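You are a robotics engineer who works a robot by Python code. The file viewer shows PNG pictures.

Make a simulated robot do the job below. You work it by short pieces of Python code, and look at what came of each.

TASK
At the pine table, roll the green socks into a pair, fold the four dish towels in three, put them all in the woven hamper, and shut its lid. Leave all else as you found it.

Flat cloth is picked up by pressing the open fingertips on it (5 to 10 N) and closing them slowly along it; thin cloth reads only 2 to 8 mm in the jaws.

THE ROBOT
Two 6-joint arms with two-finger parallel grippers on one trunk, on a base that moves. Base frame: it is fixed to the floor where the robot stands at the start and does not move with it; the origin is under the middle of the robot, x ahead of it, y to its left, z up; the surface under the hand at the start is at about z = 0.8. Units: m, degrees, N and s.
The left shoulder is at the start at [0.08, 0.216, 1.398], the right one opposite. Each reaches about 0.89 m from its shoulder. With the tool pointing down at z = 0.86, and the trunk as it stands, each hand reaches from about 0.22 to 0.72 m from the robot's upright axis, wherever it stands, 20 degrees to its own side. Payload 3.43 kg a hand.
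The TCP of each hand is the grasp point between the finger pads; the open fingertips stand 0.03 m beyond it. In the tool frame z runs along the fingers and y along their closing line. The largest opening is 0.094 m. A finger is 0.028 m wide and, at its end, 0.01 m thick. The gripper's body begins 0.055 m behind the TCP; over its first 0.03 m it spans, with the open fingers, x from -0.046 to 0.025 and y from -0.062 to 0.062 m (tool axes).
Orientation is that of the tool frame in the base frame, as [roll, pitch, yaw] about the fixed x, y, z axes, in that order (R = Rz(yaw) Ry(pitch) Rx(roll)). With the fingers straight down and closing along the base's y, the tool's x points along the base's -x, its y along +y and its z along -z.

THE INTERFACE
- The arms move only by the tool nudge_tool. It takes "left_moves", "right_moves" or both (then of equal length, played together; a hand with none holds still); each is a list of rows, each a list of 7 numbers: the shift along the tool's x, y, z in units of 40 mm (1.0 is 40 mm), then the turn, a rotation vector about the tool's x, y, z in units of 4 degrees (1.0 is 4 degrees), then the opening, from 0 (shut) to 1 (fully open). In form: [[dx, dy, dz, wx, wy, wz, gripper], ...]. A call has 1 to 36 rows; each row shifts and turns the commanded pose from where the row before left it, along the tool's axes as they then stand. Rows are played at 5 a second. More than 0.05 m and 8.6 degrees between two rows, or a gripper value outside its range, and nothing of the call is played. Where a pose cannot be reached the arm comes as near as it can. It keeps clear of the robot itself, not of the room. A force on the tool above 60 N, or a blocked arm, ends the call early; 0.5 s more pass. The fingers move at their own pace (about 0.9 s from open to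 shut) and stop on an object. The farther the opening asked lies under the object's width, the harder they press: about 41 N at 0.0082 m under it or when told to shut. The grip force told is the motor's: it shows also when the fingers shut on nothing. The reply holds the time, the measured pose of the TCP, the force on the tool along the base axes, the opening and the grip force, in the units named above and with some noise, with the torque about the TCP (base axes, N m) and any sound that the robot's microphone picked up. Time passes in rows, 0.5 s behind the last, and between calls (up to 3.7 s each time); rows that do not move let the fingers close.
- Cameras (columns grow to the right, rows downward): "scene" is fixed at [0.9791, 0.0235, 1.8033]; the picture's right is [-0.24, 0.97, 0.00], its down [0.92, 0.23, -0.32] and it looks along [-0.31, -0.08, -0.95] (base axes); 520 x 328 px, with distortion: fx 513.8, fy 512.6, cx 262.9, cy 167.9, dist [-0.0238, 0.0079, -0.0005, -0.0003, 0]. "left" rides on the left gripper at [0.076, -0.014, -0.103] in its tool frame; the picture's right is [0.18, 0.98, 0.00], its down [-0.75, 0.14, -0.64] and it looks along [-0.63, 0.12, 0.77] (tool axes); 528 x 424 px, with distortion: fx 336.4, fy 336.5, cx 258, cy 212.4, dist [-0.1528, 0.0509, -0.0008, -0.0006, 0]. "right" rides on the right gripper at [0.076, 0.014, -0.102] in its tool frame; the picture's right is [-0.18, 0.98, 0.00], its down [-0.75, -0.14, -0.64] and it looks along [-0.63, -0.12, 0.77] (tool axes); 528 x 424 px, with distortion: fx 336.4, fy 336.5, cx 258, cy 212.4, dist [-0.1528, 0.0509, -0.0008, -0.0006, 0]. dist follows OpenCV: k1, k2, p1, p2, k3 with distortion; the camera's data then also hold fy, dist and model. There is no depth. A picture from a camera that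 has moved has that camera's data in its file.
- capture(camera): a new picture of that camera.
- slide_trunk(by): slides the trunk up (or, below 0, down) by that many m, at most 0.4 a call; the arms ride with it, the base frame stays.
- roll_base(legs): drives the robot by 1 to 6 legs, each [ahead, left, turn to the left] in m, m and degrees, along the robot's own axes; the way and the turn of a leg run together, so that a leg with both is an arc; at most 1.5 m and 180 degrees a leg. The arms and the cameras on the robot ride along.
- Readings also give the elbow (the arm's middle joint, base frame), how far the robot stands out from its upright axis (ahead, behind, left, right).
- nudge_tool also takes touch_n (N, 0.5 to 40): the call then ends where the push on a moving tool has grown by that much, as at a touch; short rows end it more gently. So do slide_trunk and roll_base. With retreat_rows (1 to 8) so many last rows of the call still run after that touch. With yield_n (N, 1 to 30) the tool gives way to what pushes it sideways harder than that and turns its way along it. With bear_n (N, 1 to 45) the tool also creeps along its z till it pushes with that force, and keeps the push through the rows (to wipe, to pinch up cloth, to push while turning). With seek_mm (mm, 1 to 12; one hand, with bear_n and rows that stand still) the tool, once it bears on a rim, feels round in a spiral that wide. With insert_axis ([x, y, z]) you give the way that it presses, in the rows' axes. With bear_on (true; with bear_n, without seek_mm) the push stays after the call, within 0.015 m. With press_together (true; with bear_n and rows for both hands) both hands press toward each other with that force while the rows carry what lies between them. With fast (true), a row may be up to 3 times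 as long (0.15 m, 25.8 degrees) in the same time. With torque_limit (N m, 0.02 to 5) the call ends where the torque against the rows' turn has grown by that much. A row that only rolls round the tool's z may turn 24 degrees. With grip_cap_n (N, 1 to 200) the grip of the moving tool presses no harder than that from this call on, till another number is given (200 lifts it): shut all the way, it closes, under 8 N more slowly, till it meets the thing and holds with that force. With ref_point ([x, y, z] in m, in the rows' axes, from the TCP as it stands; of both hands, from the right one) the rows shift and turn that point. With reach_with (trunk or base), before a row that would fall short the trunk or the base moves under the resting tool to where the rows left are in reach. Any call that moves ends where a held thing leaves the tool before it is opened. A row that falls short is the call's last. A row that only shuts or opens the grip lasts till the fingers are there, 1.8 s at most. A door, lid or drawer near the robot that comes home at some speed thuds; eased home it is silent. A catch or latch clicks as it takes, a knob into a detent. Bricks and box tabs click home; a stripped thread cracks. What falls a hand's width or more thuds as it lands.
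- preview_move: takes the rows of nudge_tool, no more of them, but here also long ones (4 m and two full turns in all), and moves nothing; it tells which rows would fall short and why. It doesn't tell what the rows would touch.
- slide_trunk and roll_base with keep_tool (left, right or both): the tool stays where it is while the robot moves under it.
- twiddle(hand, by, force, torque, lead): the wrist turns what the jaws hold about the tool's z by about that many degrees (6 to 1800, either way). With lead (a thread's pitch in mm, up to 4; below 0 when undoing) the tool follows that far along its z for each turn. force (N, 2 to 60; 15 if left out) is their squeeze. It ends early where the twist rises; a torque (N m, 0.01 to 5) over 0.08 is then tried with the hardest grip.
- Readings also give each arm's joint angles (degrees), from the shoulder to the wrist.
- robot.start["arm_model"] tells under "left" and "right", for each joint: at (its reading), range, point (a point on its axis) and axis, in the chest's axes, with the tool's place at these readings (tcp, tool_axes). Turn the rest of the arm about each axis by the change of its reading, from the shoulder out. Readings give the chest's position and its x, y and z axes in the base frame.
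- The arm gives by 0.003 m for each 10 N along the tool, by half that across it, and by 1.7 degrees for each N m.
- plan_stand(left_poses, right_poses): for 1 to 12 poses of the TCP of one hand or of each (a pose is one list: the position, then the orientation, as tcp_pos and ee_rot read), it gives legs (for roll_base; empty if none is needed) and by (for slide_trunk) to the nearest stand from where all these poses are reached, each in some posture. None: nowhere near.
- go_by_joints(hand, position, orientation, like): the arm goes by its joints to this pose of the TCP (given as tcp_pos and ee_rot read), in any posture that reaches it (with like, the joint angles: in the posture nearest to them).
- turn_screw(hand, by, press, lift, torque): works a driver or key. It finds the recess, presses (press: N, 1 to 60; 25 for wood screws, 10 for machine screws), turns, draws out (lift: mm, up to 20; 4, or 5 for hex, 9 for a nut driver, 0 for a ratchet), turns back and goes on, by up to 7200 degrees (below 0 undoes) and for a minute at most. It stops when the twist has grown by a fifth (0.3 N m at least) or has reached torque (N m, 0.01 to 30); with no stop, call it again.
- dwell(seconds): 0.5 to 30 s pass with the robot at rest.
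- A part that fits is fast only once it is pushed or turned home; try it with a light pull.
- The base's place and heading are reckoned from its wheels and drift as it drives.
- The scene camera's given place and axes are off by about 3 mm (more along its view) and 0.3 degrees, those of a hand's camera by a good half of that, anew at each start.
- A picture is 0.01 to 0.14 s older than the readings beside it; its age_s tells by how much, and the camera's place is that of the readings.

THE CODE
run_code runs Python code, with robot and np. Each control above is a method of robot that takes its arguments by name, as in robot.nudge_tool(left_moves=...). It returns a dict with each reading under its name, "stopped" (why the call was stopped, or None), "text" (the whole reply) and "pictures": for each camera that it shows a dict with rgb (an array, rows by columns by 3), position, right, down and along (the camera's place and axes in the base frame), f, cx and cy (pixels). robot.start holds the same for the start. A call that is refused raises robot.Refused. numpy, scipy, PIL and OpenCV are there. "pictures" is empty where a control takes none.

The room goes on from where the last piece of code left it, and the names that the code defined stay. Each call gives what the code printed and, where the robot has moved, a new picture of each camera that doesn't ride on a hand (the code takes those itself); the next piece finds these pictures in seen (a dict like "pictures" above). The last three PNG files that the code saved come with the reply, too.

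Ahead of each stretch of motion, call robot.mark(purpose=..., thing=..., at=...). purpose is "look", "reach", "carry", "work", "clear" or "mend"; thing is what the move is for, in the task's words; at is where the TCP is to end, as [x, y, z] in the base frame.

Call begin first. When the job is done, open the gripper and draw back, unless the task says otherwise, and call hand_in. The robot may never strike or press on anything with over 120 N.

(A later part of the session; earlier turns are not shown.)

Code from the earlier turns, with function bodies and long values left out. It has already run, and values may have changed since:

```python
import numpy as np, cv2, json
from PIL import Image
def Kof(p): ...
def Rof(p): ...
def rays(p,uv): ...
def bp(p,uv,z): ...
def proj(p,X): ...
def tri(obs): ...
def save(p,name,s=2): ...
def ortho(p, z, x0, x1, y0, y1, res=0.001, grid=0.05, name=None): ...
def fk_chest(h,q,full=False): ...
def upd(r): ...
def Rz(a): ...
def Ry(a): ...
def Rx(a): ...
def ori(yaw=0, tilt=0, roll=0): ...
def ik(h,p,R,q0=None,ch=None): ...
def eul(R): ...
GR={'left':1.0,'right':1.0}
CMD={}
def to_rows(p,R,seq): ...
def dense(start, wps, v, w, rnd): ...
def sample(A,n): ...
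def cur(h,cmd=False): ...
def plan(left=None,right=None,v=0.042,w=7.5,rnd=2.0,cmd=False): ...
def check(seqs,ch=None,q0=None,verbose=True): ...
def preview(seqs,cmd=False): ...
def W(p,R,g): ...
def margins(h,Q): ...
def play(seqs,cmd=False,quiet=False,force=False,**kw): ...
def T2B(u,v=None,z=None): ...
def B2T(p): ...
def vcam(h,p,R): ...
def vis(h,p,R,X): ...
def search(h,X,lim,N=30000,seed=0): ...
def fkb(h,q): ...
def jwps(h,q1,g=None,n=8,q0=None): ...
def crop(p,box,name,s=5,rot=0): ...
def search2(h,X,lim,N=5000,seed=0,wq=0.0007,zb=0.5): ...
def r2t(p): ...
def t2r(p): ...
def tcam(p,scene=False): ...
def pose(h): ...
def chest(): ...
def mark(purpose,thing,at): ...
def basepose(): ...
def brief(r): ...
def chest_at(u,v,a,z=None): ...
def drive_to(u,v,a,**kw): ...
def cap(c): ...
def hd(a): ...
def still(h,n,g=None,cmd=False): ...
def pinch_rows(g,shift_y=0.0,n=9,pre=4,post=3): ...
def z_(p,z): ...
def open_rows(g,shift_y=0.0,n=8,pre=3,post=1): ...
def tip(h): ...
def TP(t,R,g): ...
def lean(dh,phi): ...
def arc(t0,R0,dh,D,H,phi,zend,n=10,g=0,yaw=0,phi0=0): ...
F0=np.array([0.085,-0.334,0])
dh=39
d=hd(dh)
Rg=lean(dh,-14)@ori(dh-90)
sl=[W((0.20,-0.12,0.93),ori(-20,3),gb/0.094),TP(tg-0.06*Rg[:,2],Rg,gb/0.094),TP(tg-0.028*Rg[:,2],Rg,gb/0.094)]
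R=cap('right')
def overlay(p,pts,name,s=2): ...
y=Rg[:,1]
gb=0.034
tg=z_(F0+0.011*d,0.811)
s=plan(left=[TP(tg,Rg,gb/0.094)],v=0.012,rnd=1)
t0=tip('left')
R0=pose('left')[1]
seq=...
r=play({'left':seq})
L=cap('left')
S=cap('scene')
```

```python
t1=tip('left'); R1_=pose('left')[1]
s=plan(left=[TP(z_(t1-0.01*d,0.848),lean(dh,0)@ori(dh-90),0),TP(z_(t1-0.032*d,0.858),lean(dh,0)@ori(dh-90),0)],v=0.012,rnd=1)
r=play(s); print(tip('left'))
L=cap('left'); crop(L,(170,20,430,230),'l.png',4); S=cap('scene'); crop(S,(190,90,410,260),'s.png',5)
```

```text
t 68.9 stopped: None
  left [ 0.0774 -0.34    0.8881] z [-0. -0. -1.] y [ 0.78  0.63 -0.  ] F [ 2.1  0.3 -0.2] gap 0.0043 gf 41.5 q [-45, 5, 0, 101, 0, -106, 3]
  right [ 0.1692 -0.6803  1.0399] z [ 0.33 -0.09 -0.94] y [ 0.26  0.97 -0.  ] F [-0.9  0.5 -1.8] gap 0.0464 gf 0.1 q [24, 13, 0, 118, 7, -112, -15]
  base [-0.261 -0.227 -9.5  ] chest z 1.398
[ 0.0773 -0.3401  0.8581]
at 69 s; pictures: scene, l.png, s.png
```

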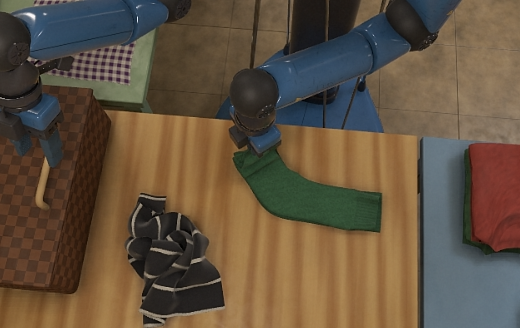

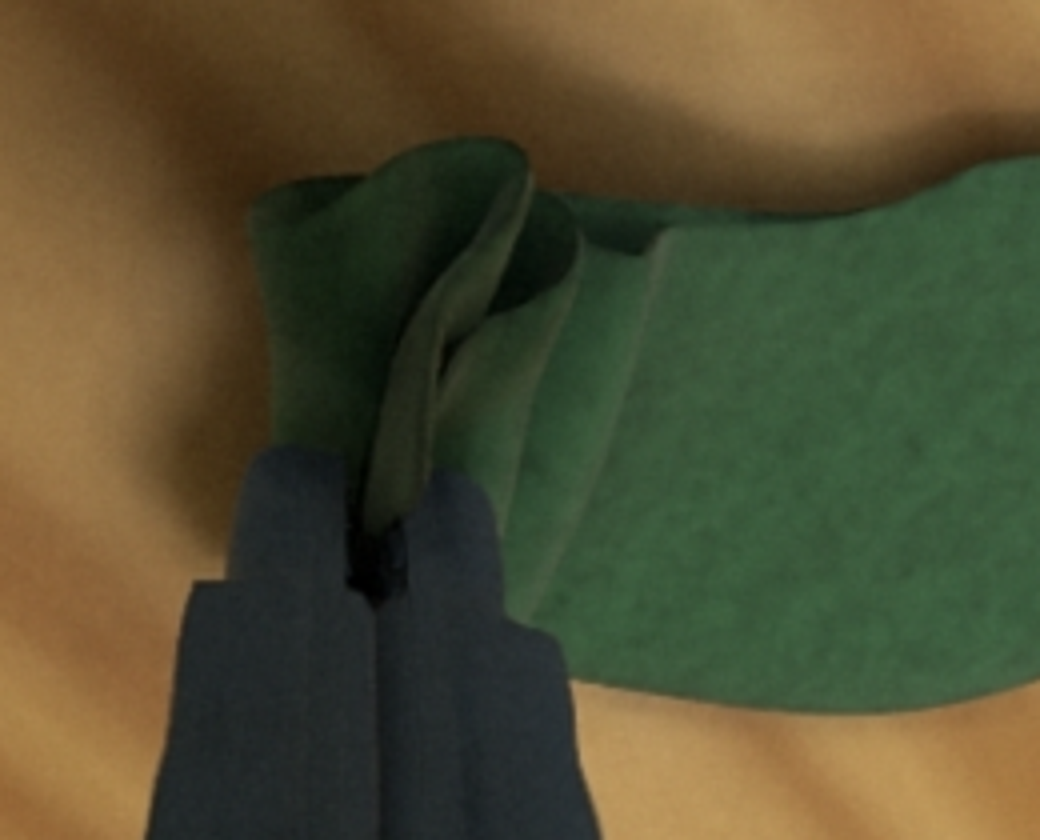

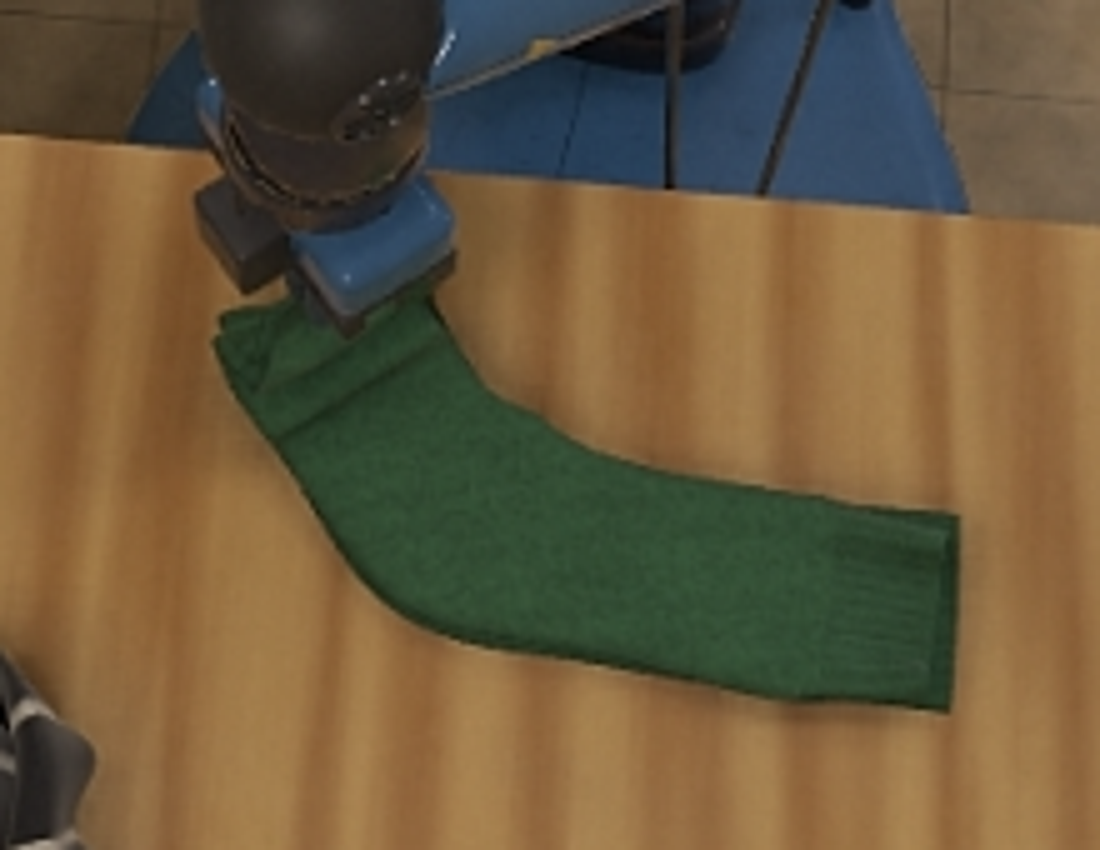

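```python
dh=38; d=hd(dh); Rb=ori(dh-90)
def at(s,z): return z_(F0+s*d,z)
wps=[TP(at(-0.002,0.852),lean(dh,25)@Rb,0),TP(at(0.006,0.843),lean(dh,52)@Rb,0),TP(at(0.014,0.834),lean(dh,62)@Rb,0),TP(at(0.03,0.829),lean(dh,62)@Rb,0),TP(at(0.042,0.825),lean(dh,61)@Rb,0)]
s=plan(left=wps,v=0.012,w=7,rnd=1)
mark('work','roll the green socks',wps[-1][0])
r=play(s); print(tip('left'))
L=cap('left'); crop(L,(120,0,400,230),'l.png',4); S=cap('scene'); crop(S,(190,90,410,260),'s.png',5)
```

```text
t 72.1 stopped: None
  left [ 0.1394 -0.2914  0.8391] z [-0.69 -0.54 -0.48] y [ 0.38  0.3  -0.87] F [-0.7 -0.7 -1.7] gap 0.0038 gf 40.7 q [-10, 22, 0, 50, 51, -107, -33]
  right [ 0.1692 -0.6803  1.0399] z [ 0.33 -0.09 -0.94] y [ 0.26  0.97 -0.  ] F [-1.   0.5 -1.9] gap 0.0464 gf 0.0 q [24, 13, 0, 118, 7, -112, -15]
  base [-0.261 -0.227 -9.5  ] chest z 1.398
[ 0.1188 -0.3075  0.8246]
at 73 s; pictures: scene, l.png, s.png
```

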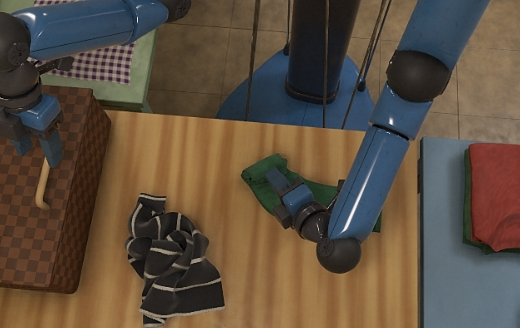

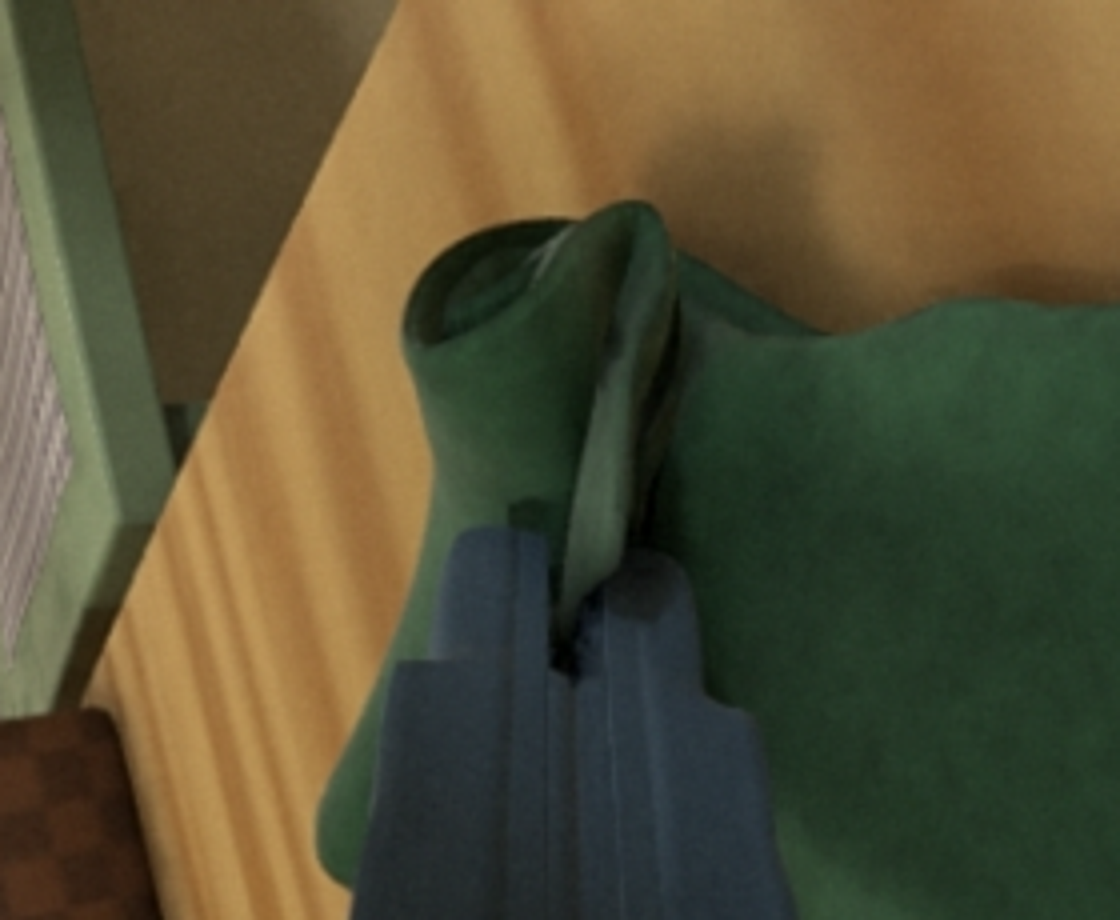

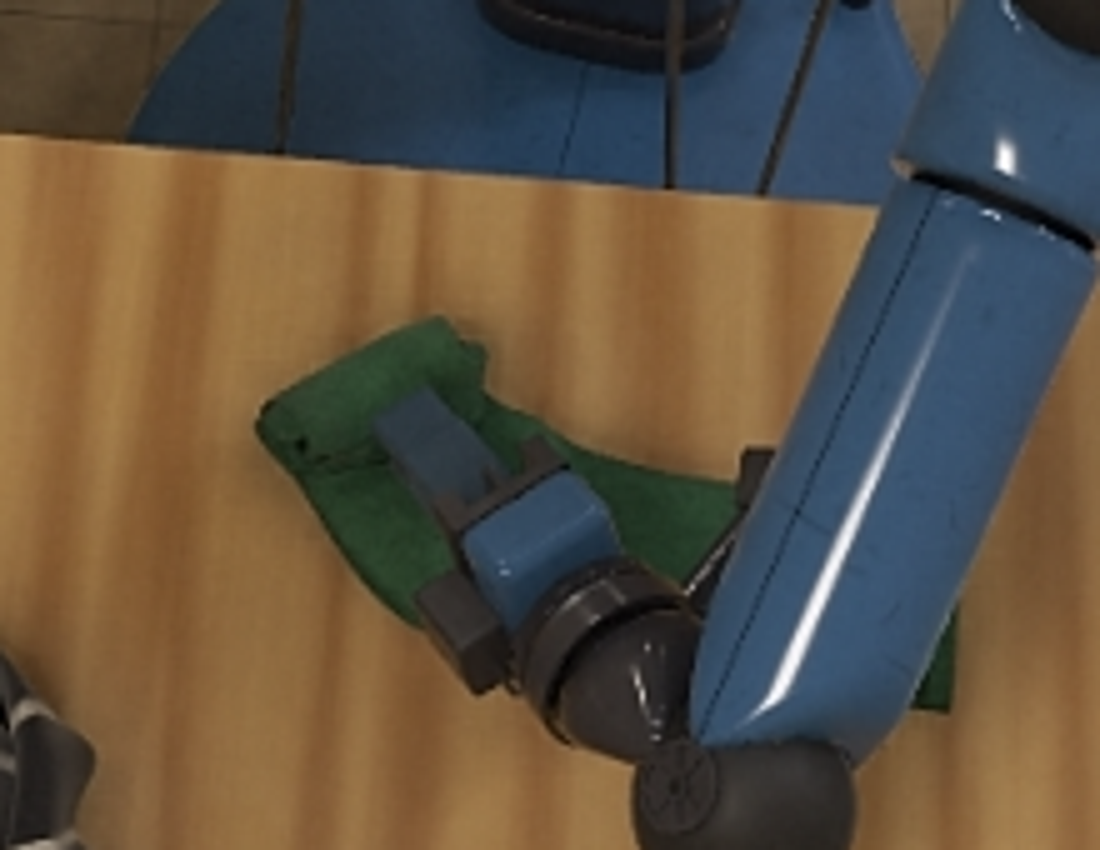

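```python
Rr=lean(dh,58)@Rb
seq=[TP(at(0.046,0.823),lean(dh,60)@Rb,0),TP(at(0.051,0.821),Rr,0),TP(at(0.054,0.820),Rr,0)]
zt=Rr[:,2]; yt=Rr[:,1]; t=at(0.054,0.820)
seq+=[TP(t-0.003*yt,Rr,0.12),TP(t-0.006*yt,Rr,0.18),TP(t-0.006*yt,Rr,0.18),TP(t-0.006*yt-0.006*zt,Rr,0.18),TP(t-0.006*yt-0.016*zt,Rr,0.18),TP(t-0.006*yt-0.026*zt,Rr,0.18)]
r=play({'left':seq}); print(tip('left'))
L=cap('left'); crop(L,(120,0,400,230),'l.png',4); S=cap('scene'); crop(S,(190,90,410,260),'s.png',5)
```

```text
t 74.8 stopped: None
  left [ 0.1625 -0.2737  0.8553] z [-0.66 -0.52 -0.53] y [ 0.42  0.32 -0.85] F [ 0.8 -1.3 -1.3] gap 0.0168 gf 0.0 q [-8, 22, 0, 54, 48, -110, -32]
  right [ 0.1694 -0.6803  1.0398] z [ 0.33 -0.09 -0.94] y [ 0.26  0.97 -0.  ] F [-1.   0.4 -1.9] gap 0.0464 gf 0.1 q [24, 13, 0, 118, 7, -112, -15]
  base [-0.261 -0.227 -9.5  ] chest z 1.398
[ 0.1425 -0.2894  0.8394]
at 75 s; pictures: scene, l.png, s.png
```

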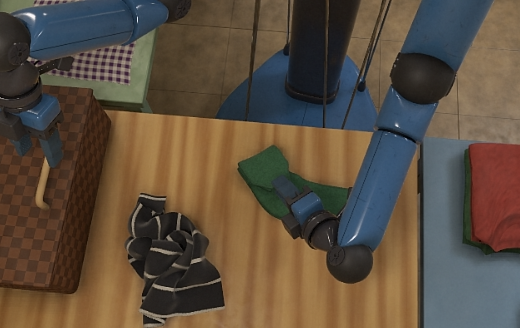

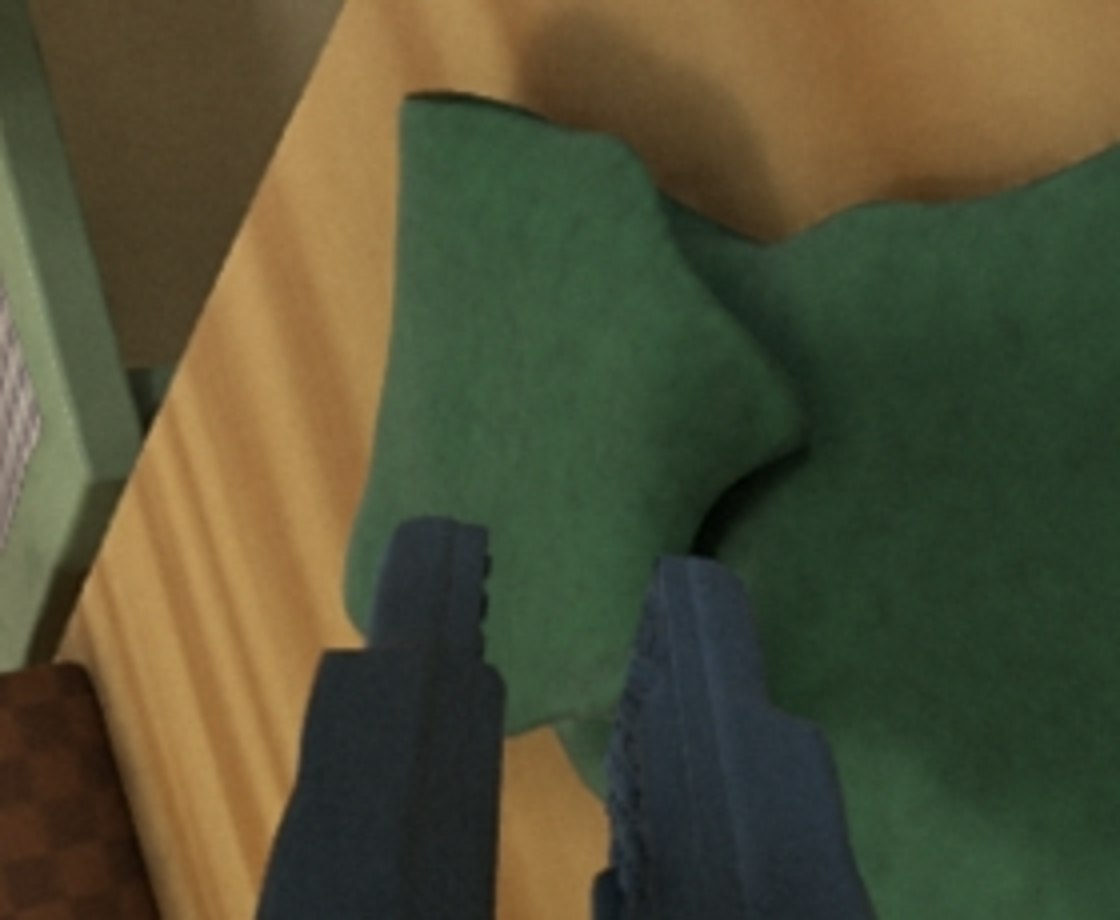

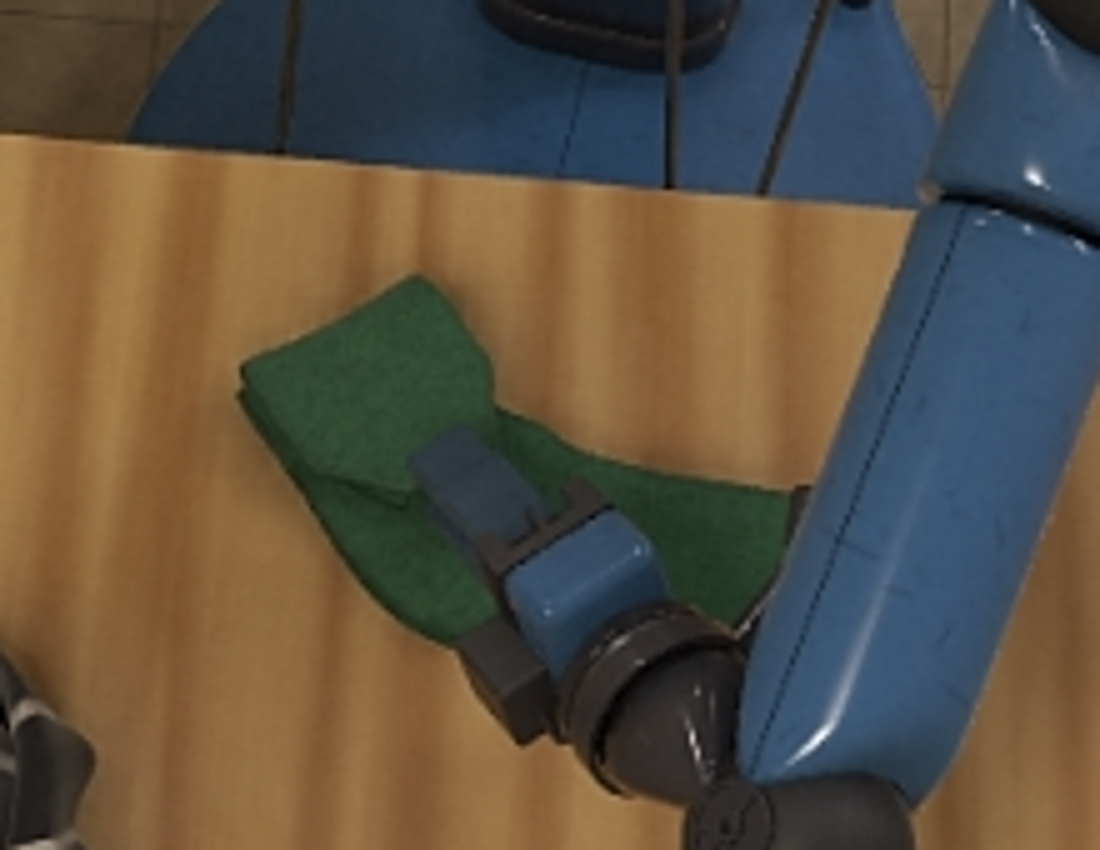

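```python
def cpx(pts,box,s): return (np.array(pts,float)+0.5)/s-0.5+np.array(box[:2])
BX=(190,90,410,260)
c=bp(S,cpx([(243,370),(420,277),(405,508),(490,400)],BX,5),0.818); print(c)
F1=c[:2].mean(0); e=c[0]-c[1]; dh=np.degrees(np.arctan2(e[1],e[0]))+90; print(F1,dh)
dh=37; d=hd(dh); Rb=ori(dh-90); Rg=lean(dh,-25)@Rb; gb=0.034
tg=z_(F1+0.008*d,0.811)
t=tip('left')
sl=[TP(t+[0,0,0.018]-0.01*d,lean(dh,35)@Rb,gb/0.094),TP(z_(F1+0.0*d,0.858),lean(dh,-12)@Rb,gb/0.094),TP(tg-0.036*Rg[:,2],Rg,gb/0.094)]
mark('reach','the rolled end of the green socks',sl[-1][0])
r=play(plan(left=sl,v=0.03,rnd=1.5))
L=cap('left'); y=Rg[:,1]; overlay(L,[tg-gb/2*y,tg+gb/2*y,c[0],c[1]],'l.png'); S=cap('scene'); crop(S,BX,'s.png',5)
ortho(L,0.815,0.02,0.27,-0.42,-0.17,res=0.0004,grid=0.025,name='o1.png')
```

```text
[[ 0.1001 -0.3753  0.818 ]
 [ 0.0534 -0.307   0.818 ]
 [ 0.1525 -0.3049  0.818 ]
 [ 0.1041 -0.2745  0.818 ]]
[ 0.0767 -0.3411  0.818 ] 34.38305879055947
t 77.9 stopped: None
  left [ 0.0652 -0.349   0.8785] z [ 0.26  0.2  -0.94] y [0.75 0.57 0.33] F [ 1.2 -0.7  1.2] gap 0.0328 gf 0.1 q [-57, 7, 0, 95, -20, -106, 9]
  right [ 0.1693 -0.6803  1.0399] z [ 0.33 -0.09 -0.94] y [ 0.26  0.97 -0.  ] F [-0.5  0.9 -1.2] gap 0.0464 gf 0.0 q [24, 13, 0, 118, 7, -112, -15]
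  base [-0.261 -0.227 -9.5  ] chest z 1.398
  | left hand out of reach, approached as far as the arm can: row 12 (row 12: the arm would meet the robot's body; short by 0.006 m and 4.0 degrees)
Traceback (most recent call last):
  File "code37", line 11, in <module>
    r=play(plan(left=sl,v=0.03,rnd=1.5))
  File "code6", line 22, in play
    if r['short']: raise RuntimeError('fell short')
                   ^^^^^^^^^^^^^^^^^^^^^^^^^^^^^^^^
RuntimeError: fell short
at 78 s; pictures: scene
```

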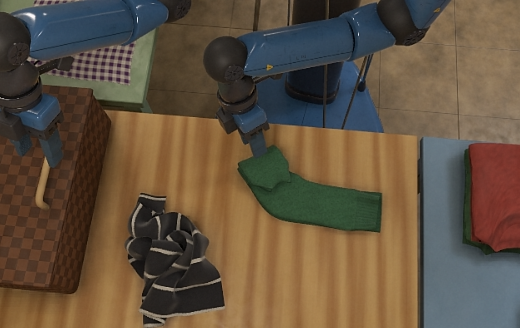

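```python
_play=play
def play(seqs,cmd=False,**kw):
    rows={h:to_rows(*cur(h,cmd)[:2],s) for h,s in seqs.items()}
    t=robot.preview_move(**{h+'_moves':rw[:36] for h,rw in rows.items()})['text']
    if 'every row is in reach' not in t and not kw.get('force'): print(t); raise RuntimeError('preview')
    return _play(seqs,cmd=cmd,**kw)
GR['left']=gb/0.094
Rg=lean(dh,-16)@Rb
L=cap('left'); y=Rg[:,1]; overlay(L,[tg-gb/2*y,tg+gb/2*y,c[0],c[1]],'l.png'); S=cap('scene'); crop(S,BX,'s.png',5)
ortho(L,0.815,0.02,0.27,-0.42,-0.17,res=0.0004,grid=0.025,name='o1.png')
```

```text
at 78 s; pictures: l.png, s.png, o1.png
```

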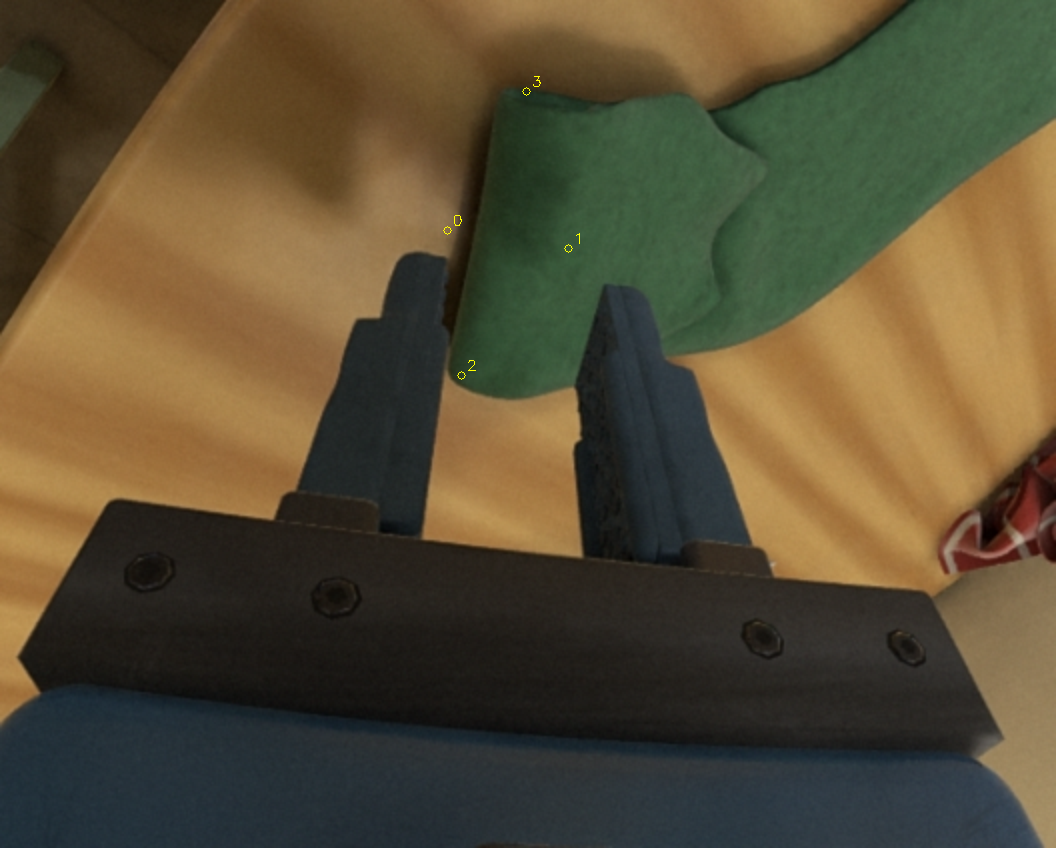

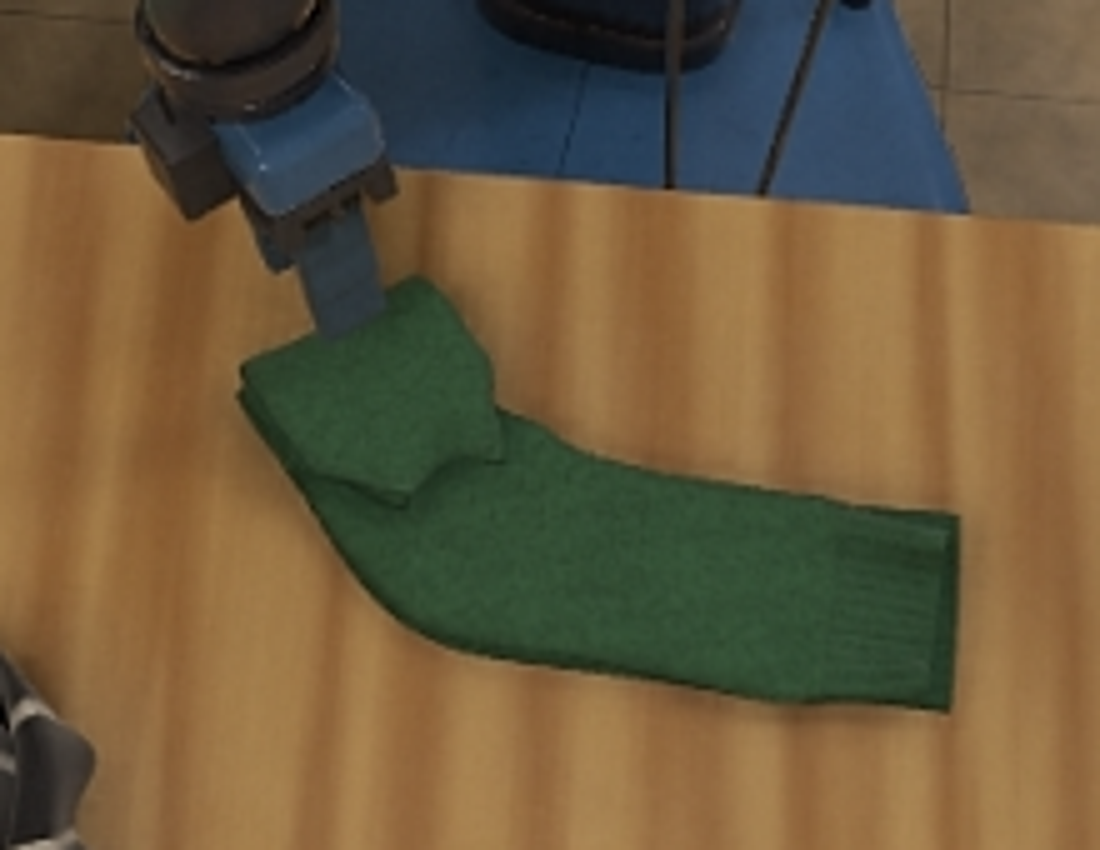

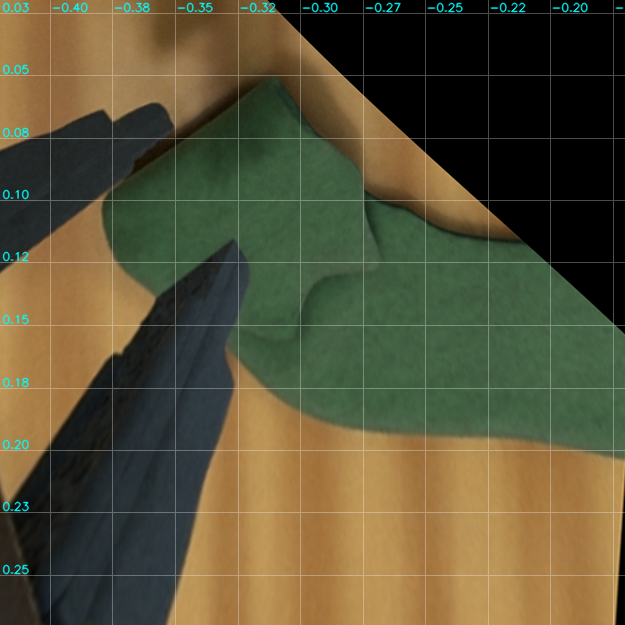

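```python
F1=np.array([0.075,-0.3445,0]); dh=36; d=hd(dh); Rb=ori(dh-90)
F1=F1+0.002*hd(dh+90)
def at(s,z): return z_(F1+s*d,z)
sl=[TP(at(0.03,0.848),lean(dh,-5)@Rb,1),TP(at(0.043,0.838),Rb,1),TP(at(0.043,0.82),Rb,1),TP(at(0.043,0.809),Rb,1)]
mark('reach','the rolled end of the green socks',sl[-1][0])
s=plan(left=sl,v=0.015,rnd=1); s['left']+=[TP(at(0.043,0.8075),Rb,1)]
r=play(s); print(tip('left'))
L=cap('left'); crop(L,(120,0,420,230),'l0.png',3)
mark('work','roll the green socks',at(0.026,0.8375))
seq=[TP(at(-0.004+g/2,0.8075),Rb,g/0.094) for g in np.linspace(0.094,0.064,7)[1:]]
r=play({'left':seq},cmd=True); print(tip('left'))
L=cap('left'); crop(L,(120,0,420,230),'l.png',3); S=cap('scene'); crop(S,BX,'s.png',5)
```

```text
t 80.0 stopped: None
  left [ 0.1091 -0.3179  0.8371] z [-0.   -0.01 -1.  ] y [ 0.81  0.59 -0.01] F [ 0.2 -0.1  1.8] gap 0.094 gf 0.1 q [-39, 5, 0, 92, 0, -97, -6]
  right [ 0.1692 -0.6803  1.0399] z [ 0.33 -0.09 -0.94] y [ 0.26  0.97 -0.  ] F [-0.4  1.5 -1. ] gap 0.0464 gf 0.0 q [24, 13, 0, 118, 7, -112, -15]
  base [-0.261 -0.227 -9.5  ] chest z 1.398
[ 0.109  -0.3181  0.8071]
t 81.6 stopped: None
  left [ 0.0966 -0.3265  0.8368] z [-0. -0. -1.] y [ 0.81  0.59 -0.  ] F [2.4 0.1 1.7] gap 0.0632 gf 0.0 q [-41, 5, 0, 92, 0, -97, -4]
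  right [ 0.1692 -0.6803  1.0399] z [ 0.33 -0.09 -0.94] y [ 0.26  0.97 -0.  ] F [-0.3  1.6 -1. ] gap 0.0464 gf 0.1 q [24, 13, 0, 118, 7, -112, -15]
  base [-0.261 -0.227 -9.5  ] chest z 1.398
[ 0.0965 -0.3266  0.8068]
at 82 s; pictures: scene, l0.png, l.png, s.png
```

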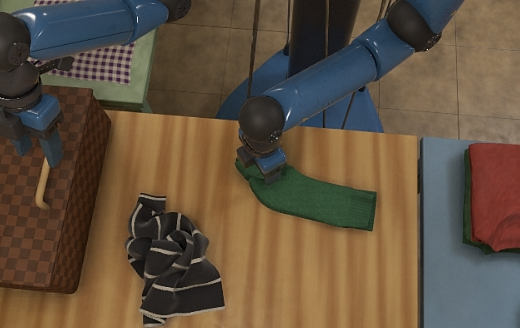

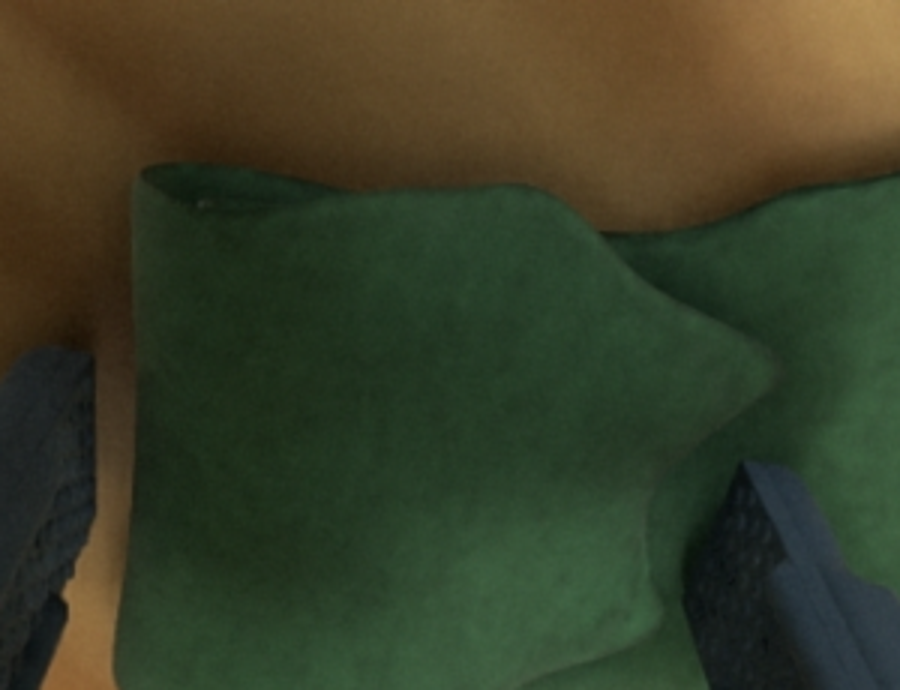

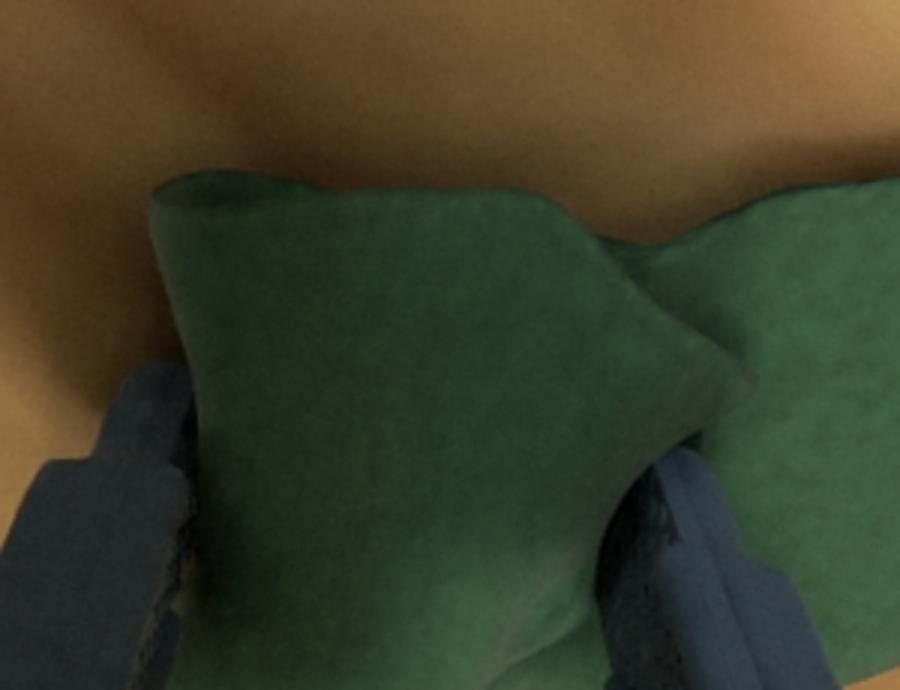

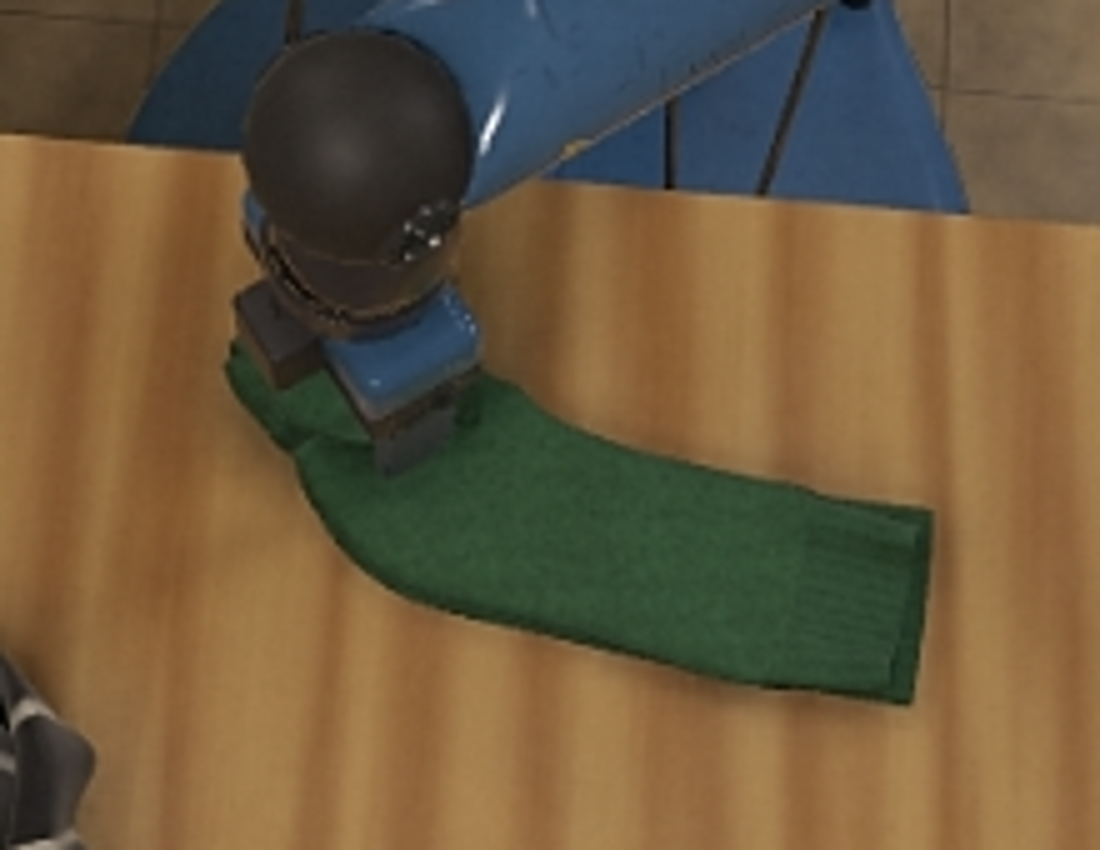

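```python
seq=[TP(at(0.028,0.8105),Rb,0.064/0.094)]*2+[TP(at(-0.004+g/2,0.8105),Rb,g/0.094) for g in np.linspace(0.064,0.040,6)[1:]]
r=play({'left':seq},cmd=True); print(tip('left'))
L=cap('left'); crop(L,(120,0,420,230),'l.png',3); S=cap('scene'); crop(S,BX,'s.png',5)
```

```text
t 84.2 stopped: None
  left [ 0.0868 -0.3338  0.8399] z [-0. -0. -1.] y [ 0.81  0.59 -0.  ] F [ 0.1 -0.1  1.1] gap 0.0394 gf 0.2 q [-43, 5, 0, 93, 0, -98, -2]
  right [ 0.1692 -0.6803  1.0399] z [ 0.33 -0.09 -0.94] y [ 0.26  0.97 -0.  ] F [-0.3  1.6 -1. ] gap 0.0464 gf 0.1 q [24, 13, 0, 118, 7, -112, -15]
  base [-0.261 -0.227 -9.5  ] chest z 1.398
[ 0.0866 -0.3338  0.8099]
at 84 s; pictures: scene, l.png, s.png
```

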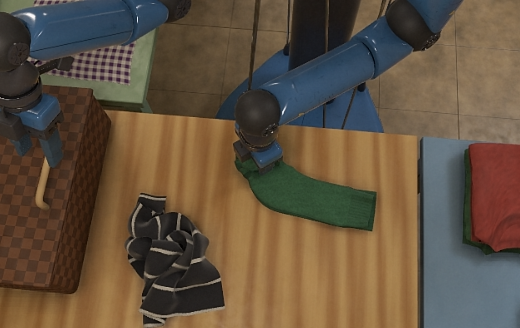

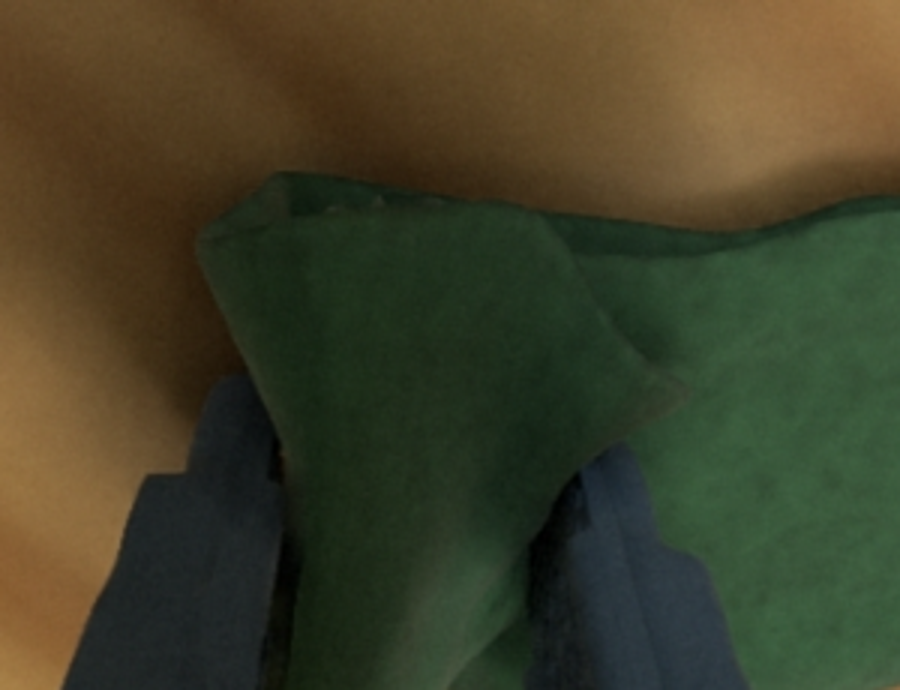

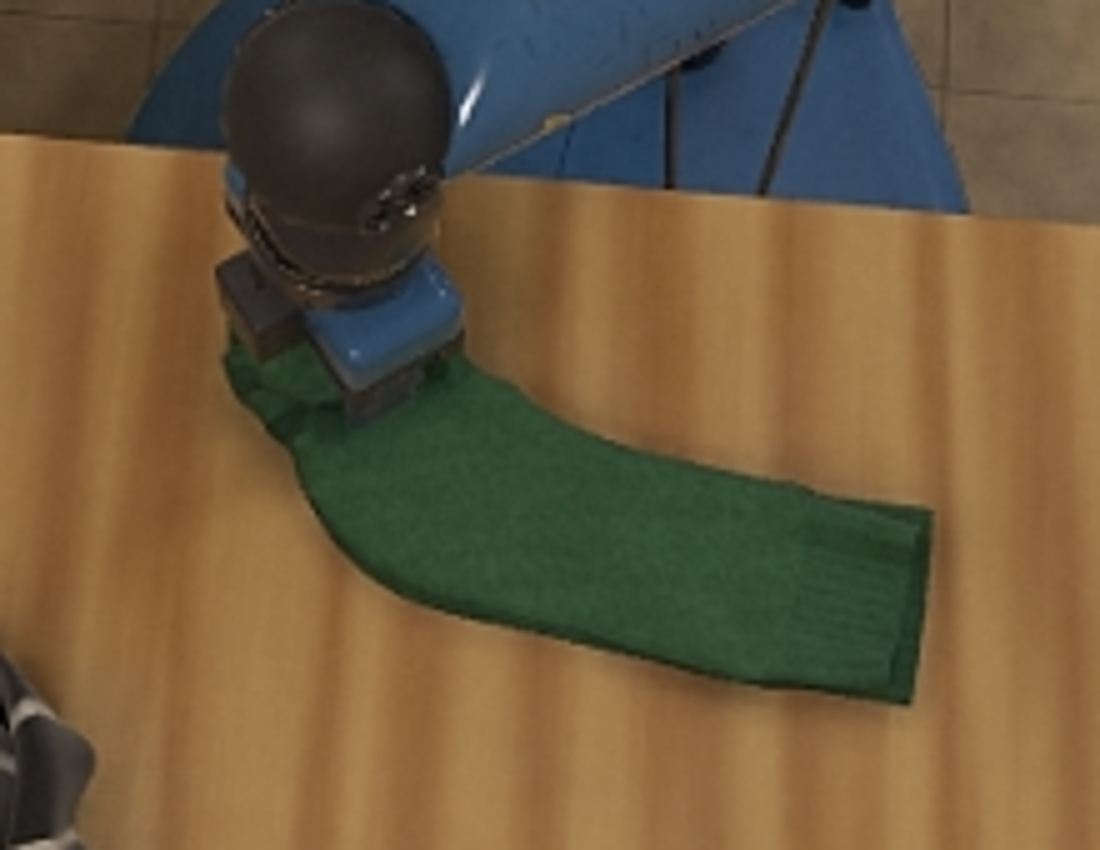

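```python
seq=[TP(at(-0.003+g/2,0.8105),Rb,g/0.094) for g in np.linspace(0.040,0.008,6)[1:]]+[TP(at(0.001,0.8105),Rb,0)]*4
r=play({'left':seq},cmd=True); print(tip('left'))
L=cap('left'); crop(L,(120,0,420,230),'l0.png',3)
wps=[TP(at(0.006,0.822),lean(dh,20)@Rb,0),TP(at(0.018,0.83),lean(dh,45)@Rb,0),TP(at(0.03,0.827),lean(dh,58)@Rb,0),TP(at(0.04,0.822),lean(dh,58)@Rb,0)]
s=plan(left=wps,v=0.012,w=7,rnd=1)
r=play(s); print(tip('left'))
L=cap('left'); crop(L,(120,0,420,230),'l.png',3); S=cap('scene'); crop(S,BX,'s.png',5)
```

```text
t 86.4 stopped: None
  left [ 0.0749 -0.3427  0.8403] z [-0.01 -0.   -1.  ] y [ 0.81  0.59 -0.01] F [ 0.8 -0.5  0.3] gap 0.0099 gf 40.9 q [-45, 5, 0, 93, 0, -98, 1]
  right [ 0.1692 -0.6803  1.0399] z [ 0.33 -0.09 -0.94] y [ 0.26  0.97 -0.  ] F [-0.3  1.6 -1. ] gap 0.0464 gf 0.1 q [24, 13, 0, 118, 7, -112, -15]
  base [-0.261 -0.227 -9.5  ] chest z 1.398
[ 0.0747 -0.3428  0.8103]
t 89.1 stopped: None
  left [ 0.1268 -0.305   0.8384] z [-0.69 -0.5  -0.53] y [ 0.43  0.31 -0.85] F [-0.1 -1.3 -1.2] gap 0.0096 gf 39.4 q [-14, 20, 0, 55, 49, -106, -31]
  right [ 0.1689 -0.6804  1.0399] z [ 0.33 -0.09 -0.94] y [ 0.26  0.97 -0.  ] F [-0.3  1.6 -1. ] gap 0.0464 gf 0.0 q [24, 13, 0, 118, 7, -112, -15]
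  base [-0.261 -0.227 -9.5  ] chest z 1.398
[ 0.1062 -0.3198  0.8224]
at 90 s; pictures: scene, l0.png, l.png, s.png
```

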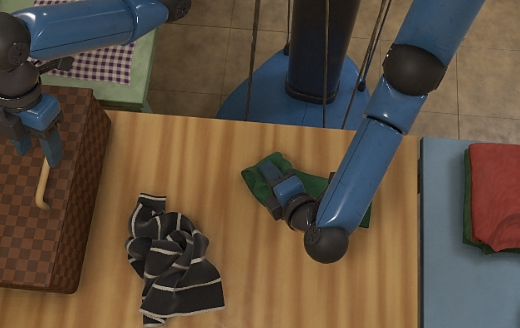

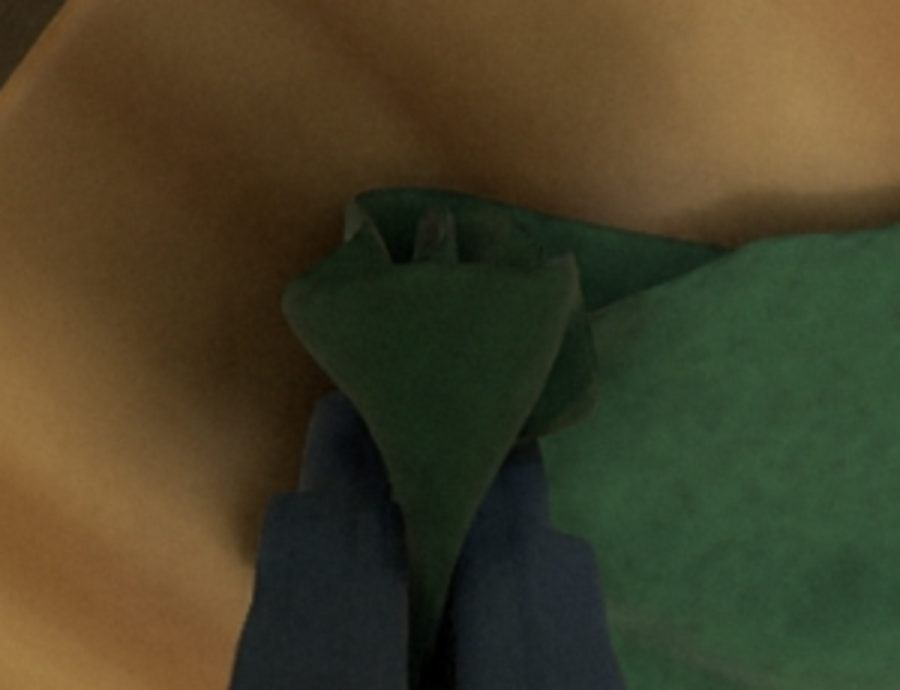

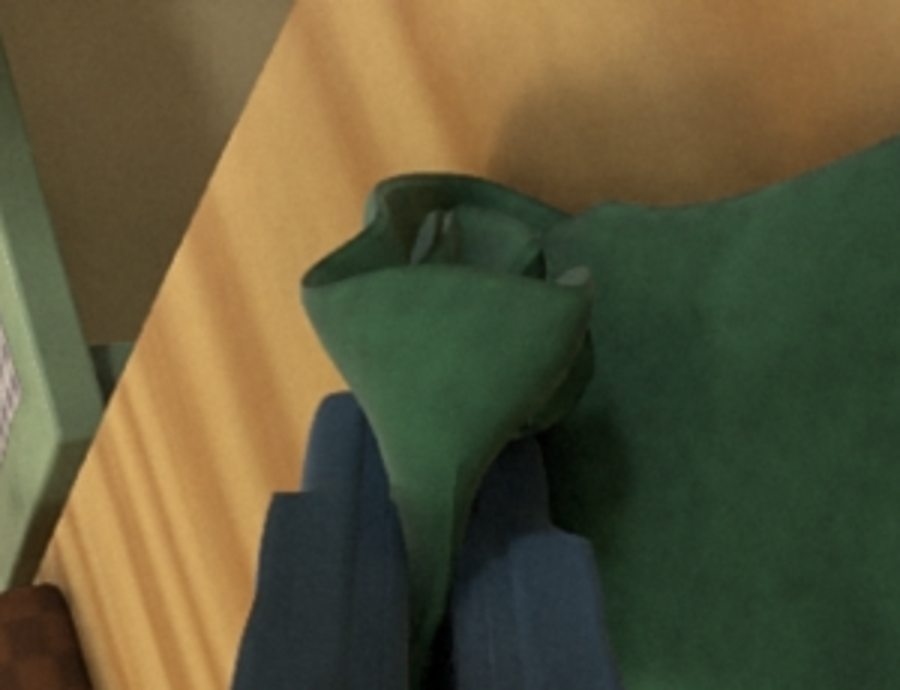

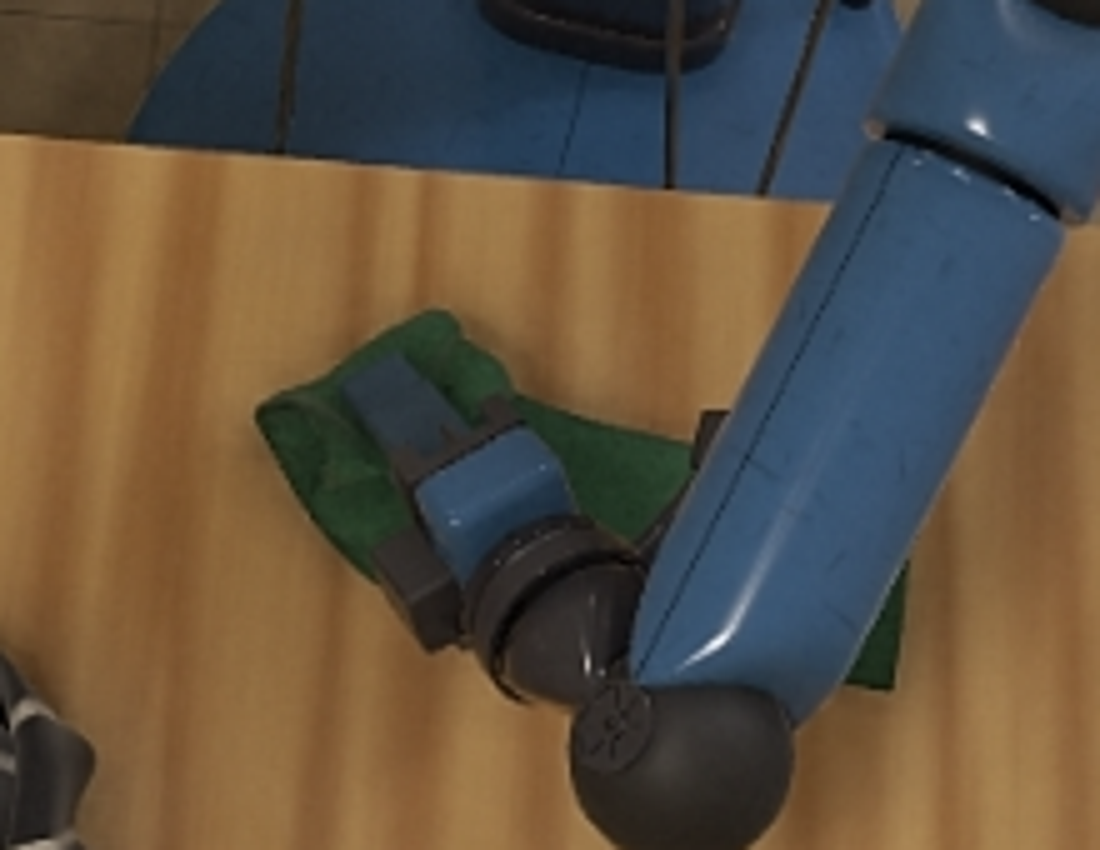

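```python
def release(h,t,Rr,g0,g1,back,n=4):
    zt=Rr[:,2]; yt=Rr[:,1]; sgn=-np.sign(yt[2])   # direction toward the upper finger
    o=lambda g: -yt*np.sign(-yt[2])*(g-g0)/2
    seq=[TP(t+o((g0+g1)/2),Rr,(g0+g1)/2/0.094),TP(t+o(g1),Rr,g1/0.094),TP(t+o(g1),Rr,g1/0.094)]
    for s in np.arange(1,n+1)/n: seq.append(TP(t+o(g1)-back*s**1.3*zt,Rr,g1/0.094))
    return seq
Rr=lean(dh,55)@Rb; t=at(0.044,0.8195)
seq=[TP(t,Rr,0)]+release('left',t,Rr,0.0096,0.026,0.052,6)
r=play({'left':seq}); print(tip('left'))
L=cap('left'); crop(L,(120,0,420,230),'l.png',3); S=cap('scene'); crop(S,BX,'s.png',5)
```

```text
t 97.5 stopped: None
  left [ 0.1601 -0.2797  0.8722] z [-0.67 -0.48 -0.57] y [ 0.46  0.33 -0.82] F [ 1.3 -1.4 -2.5] gap 0.0255 gf 0.1 q [-10, 21, 0, 61, 47, -113, -29]
  right [ 0.1693 -0.6803  1.0398] z [ 0.33 -0.09 -0.94] y [ 0.26  0.97 -0.  ] F [ 0.2  1.6 -1. ] gap 0.0464 gf 0.1 q [24, 13, 0, 118, 7, -112, -15]
  base [-0.261 -0.227 -9.5  ] chest z 1.398
[ 0.1401 -0.2941  0.8551]
at 99 s; pictures: scene, l.png, s.png
```

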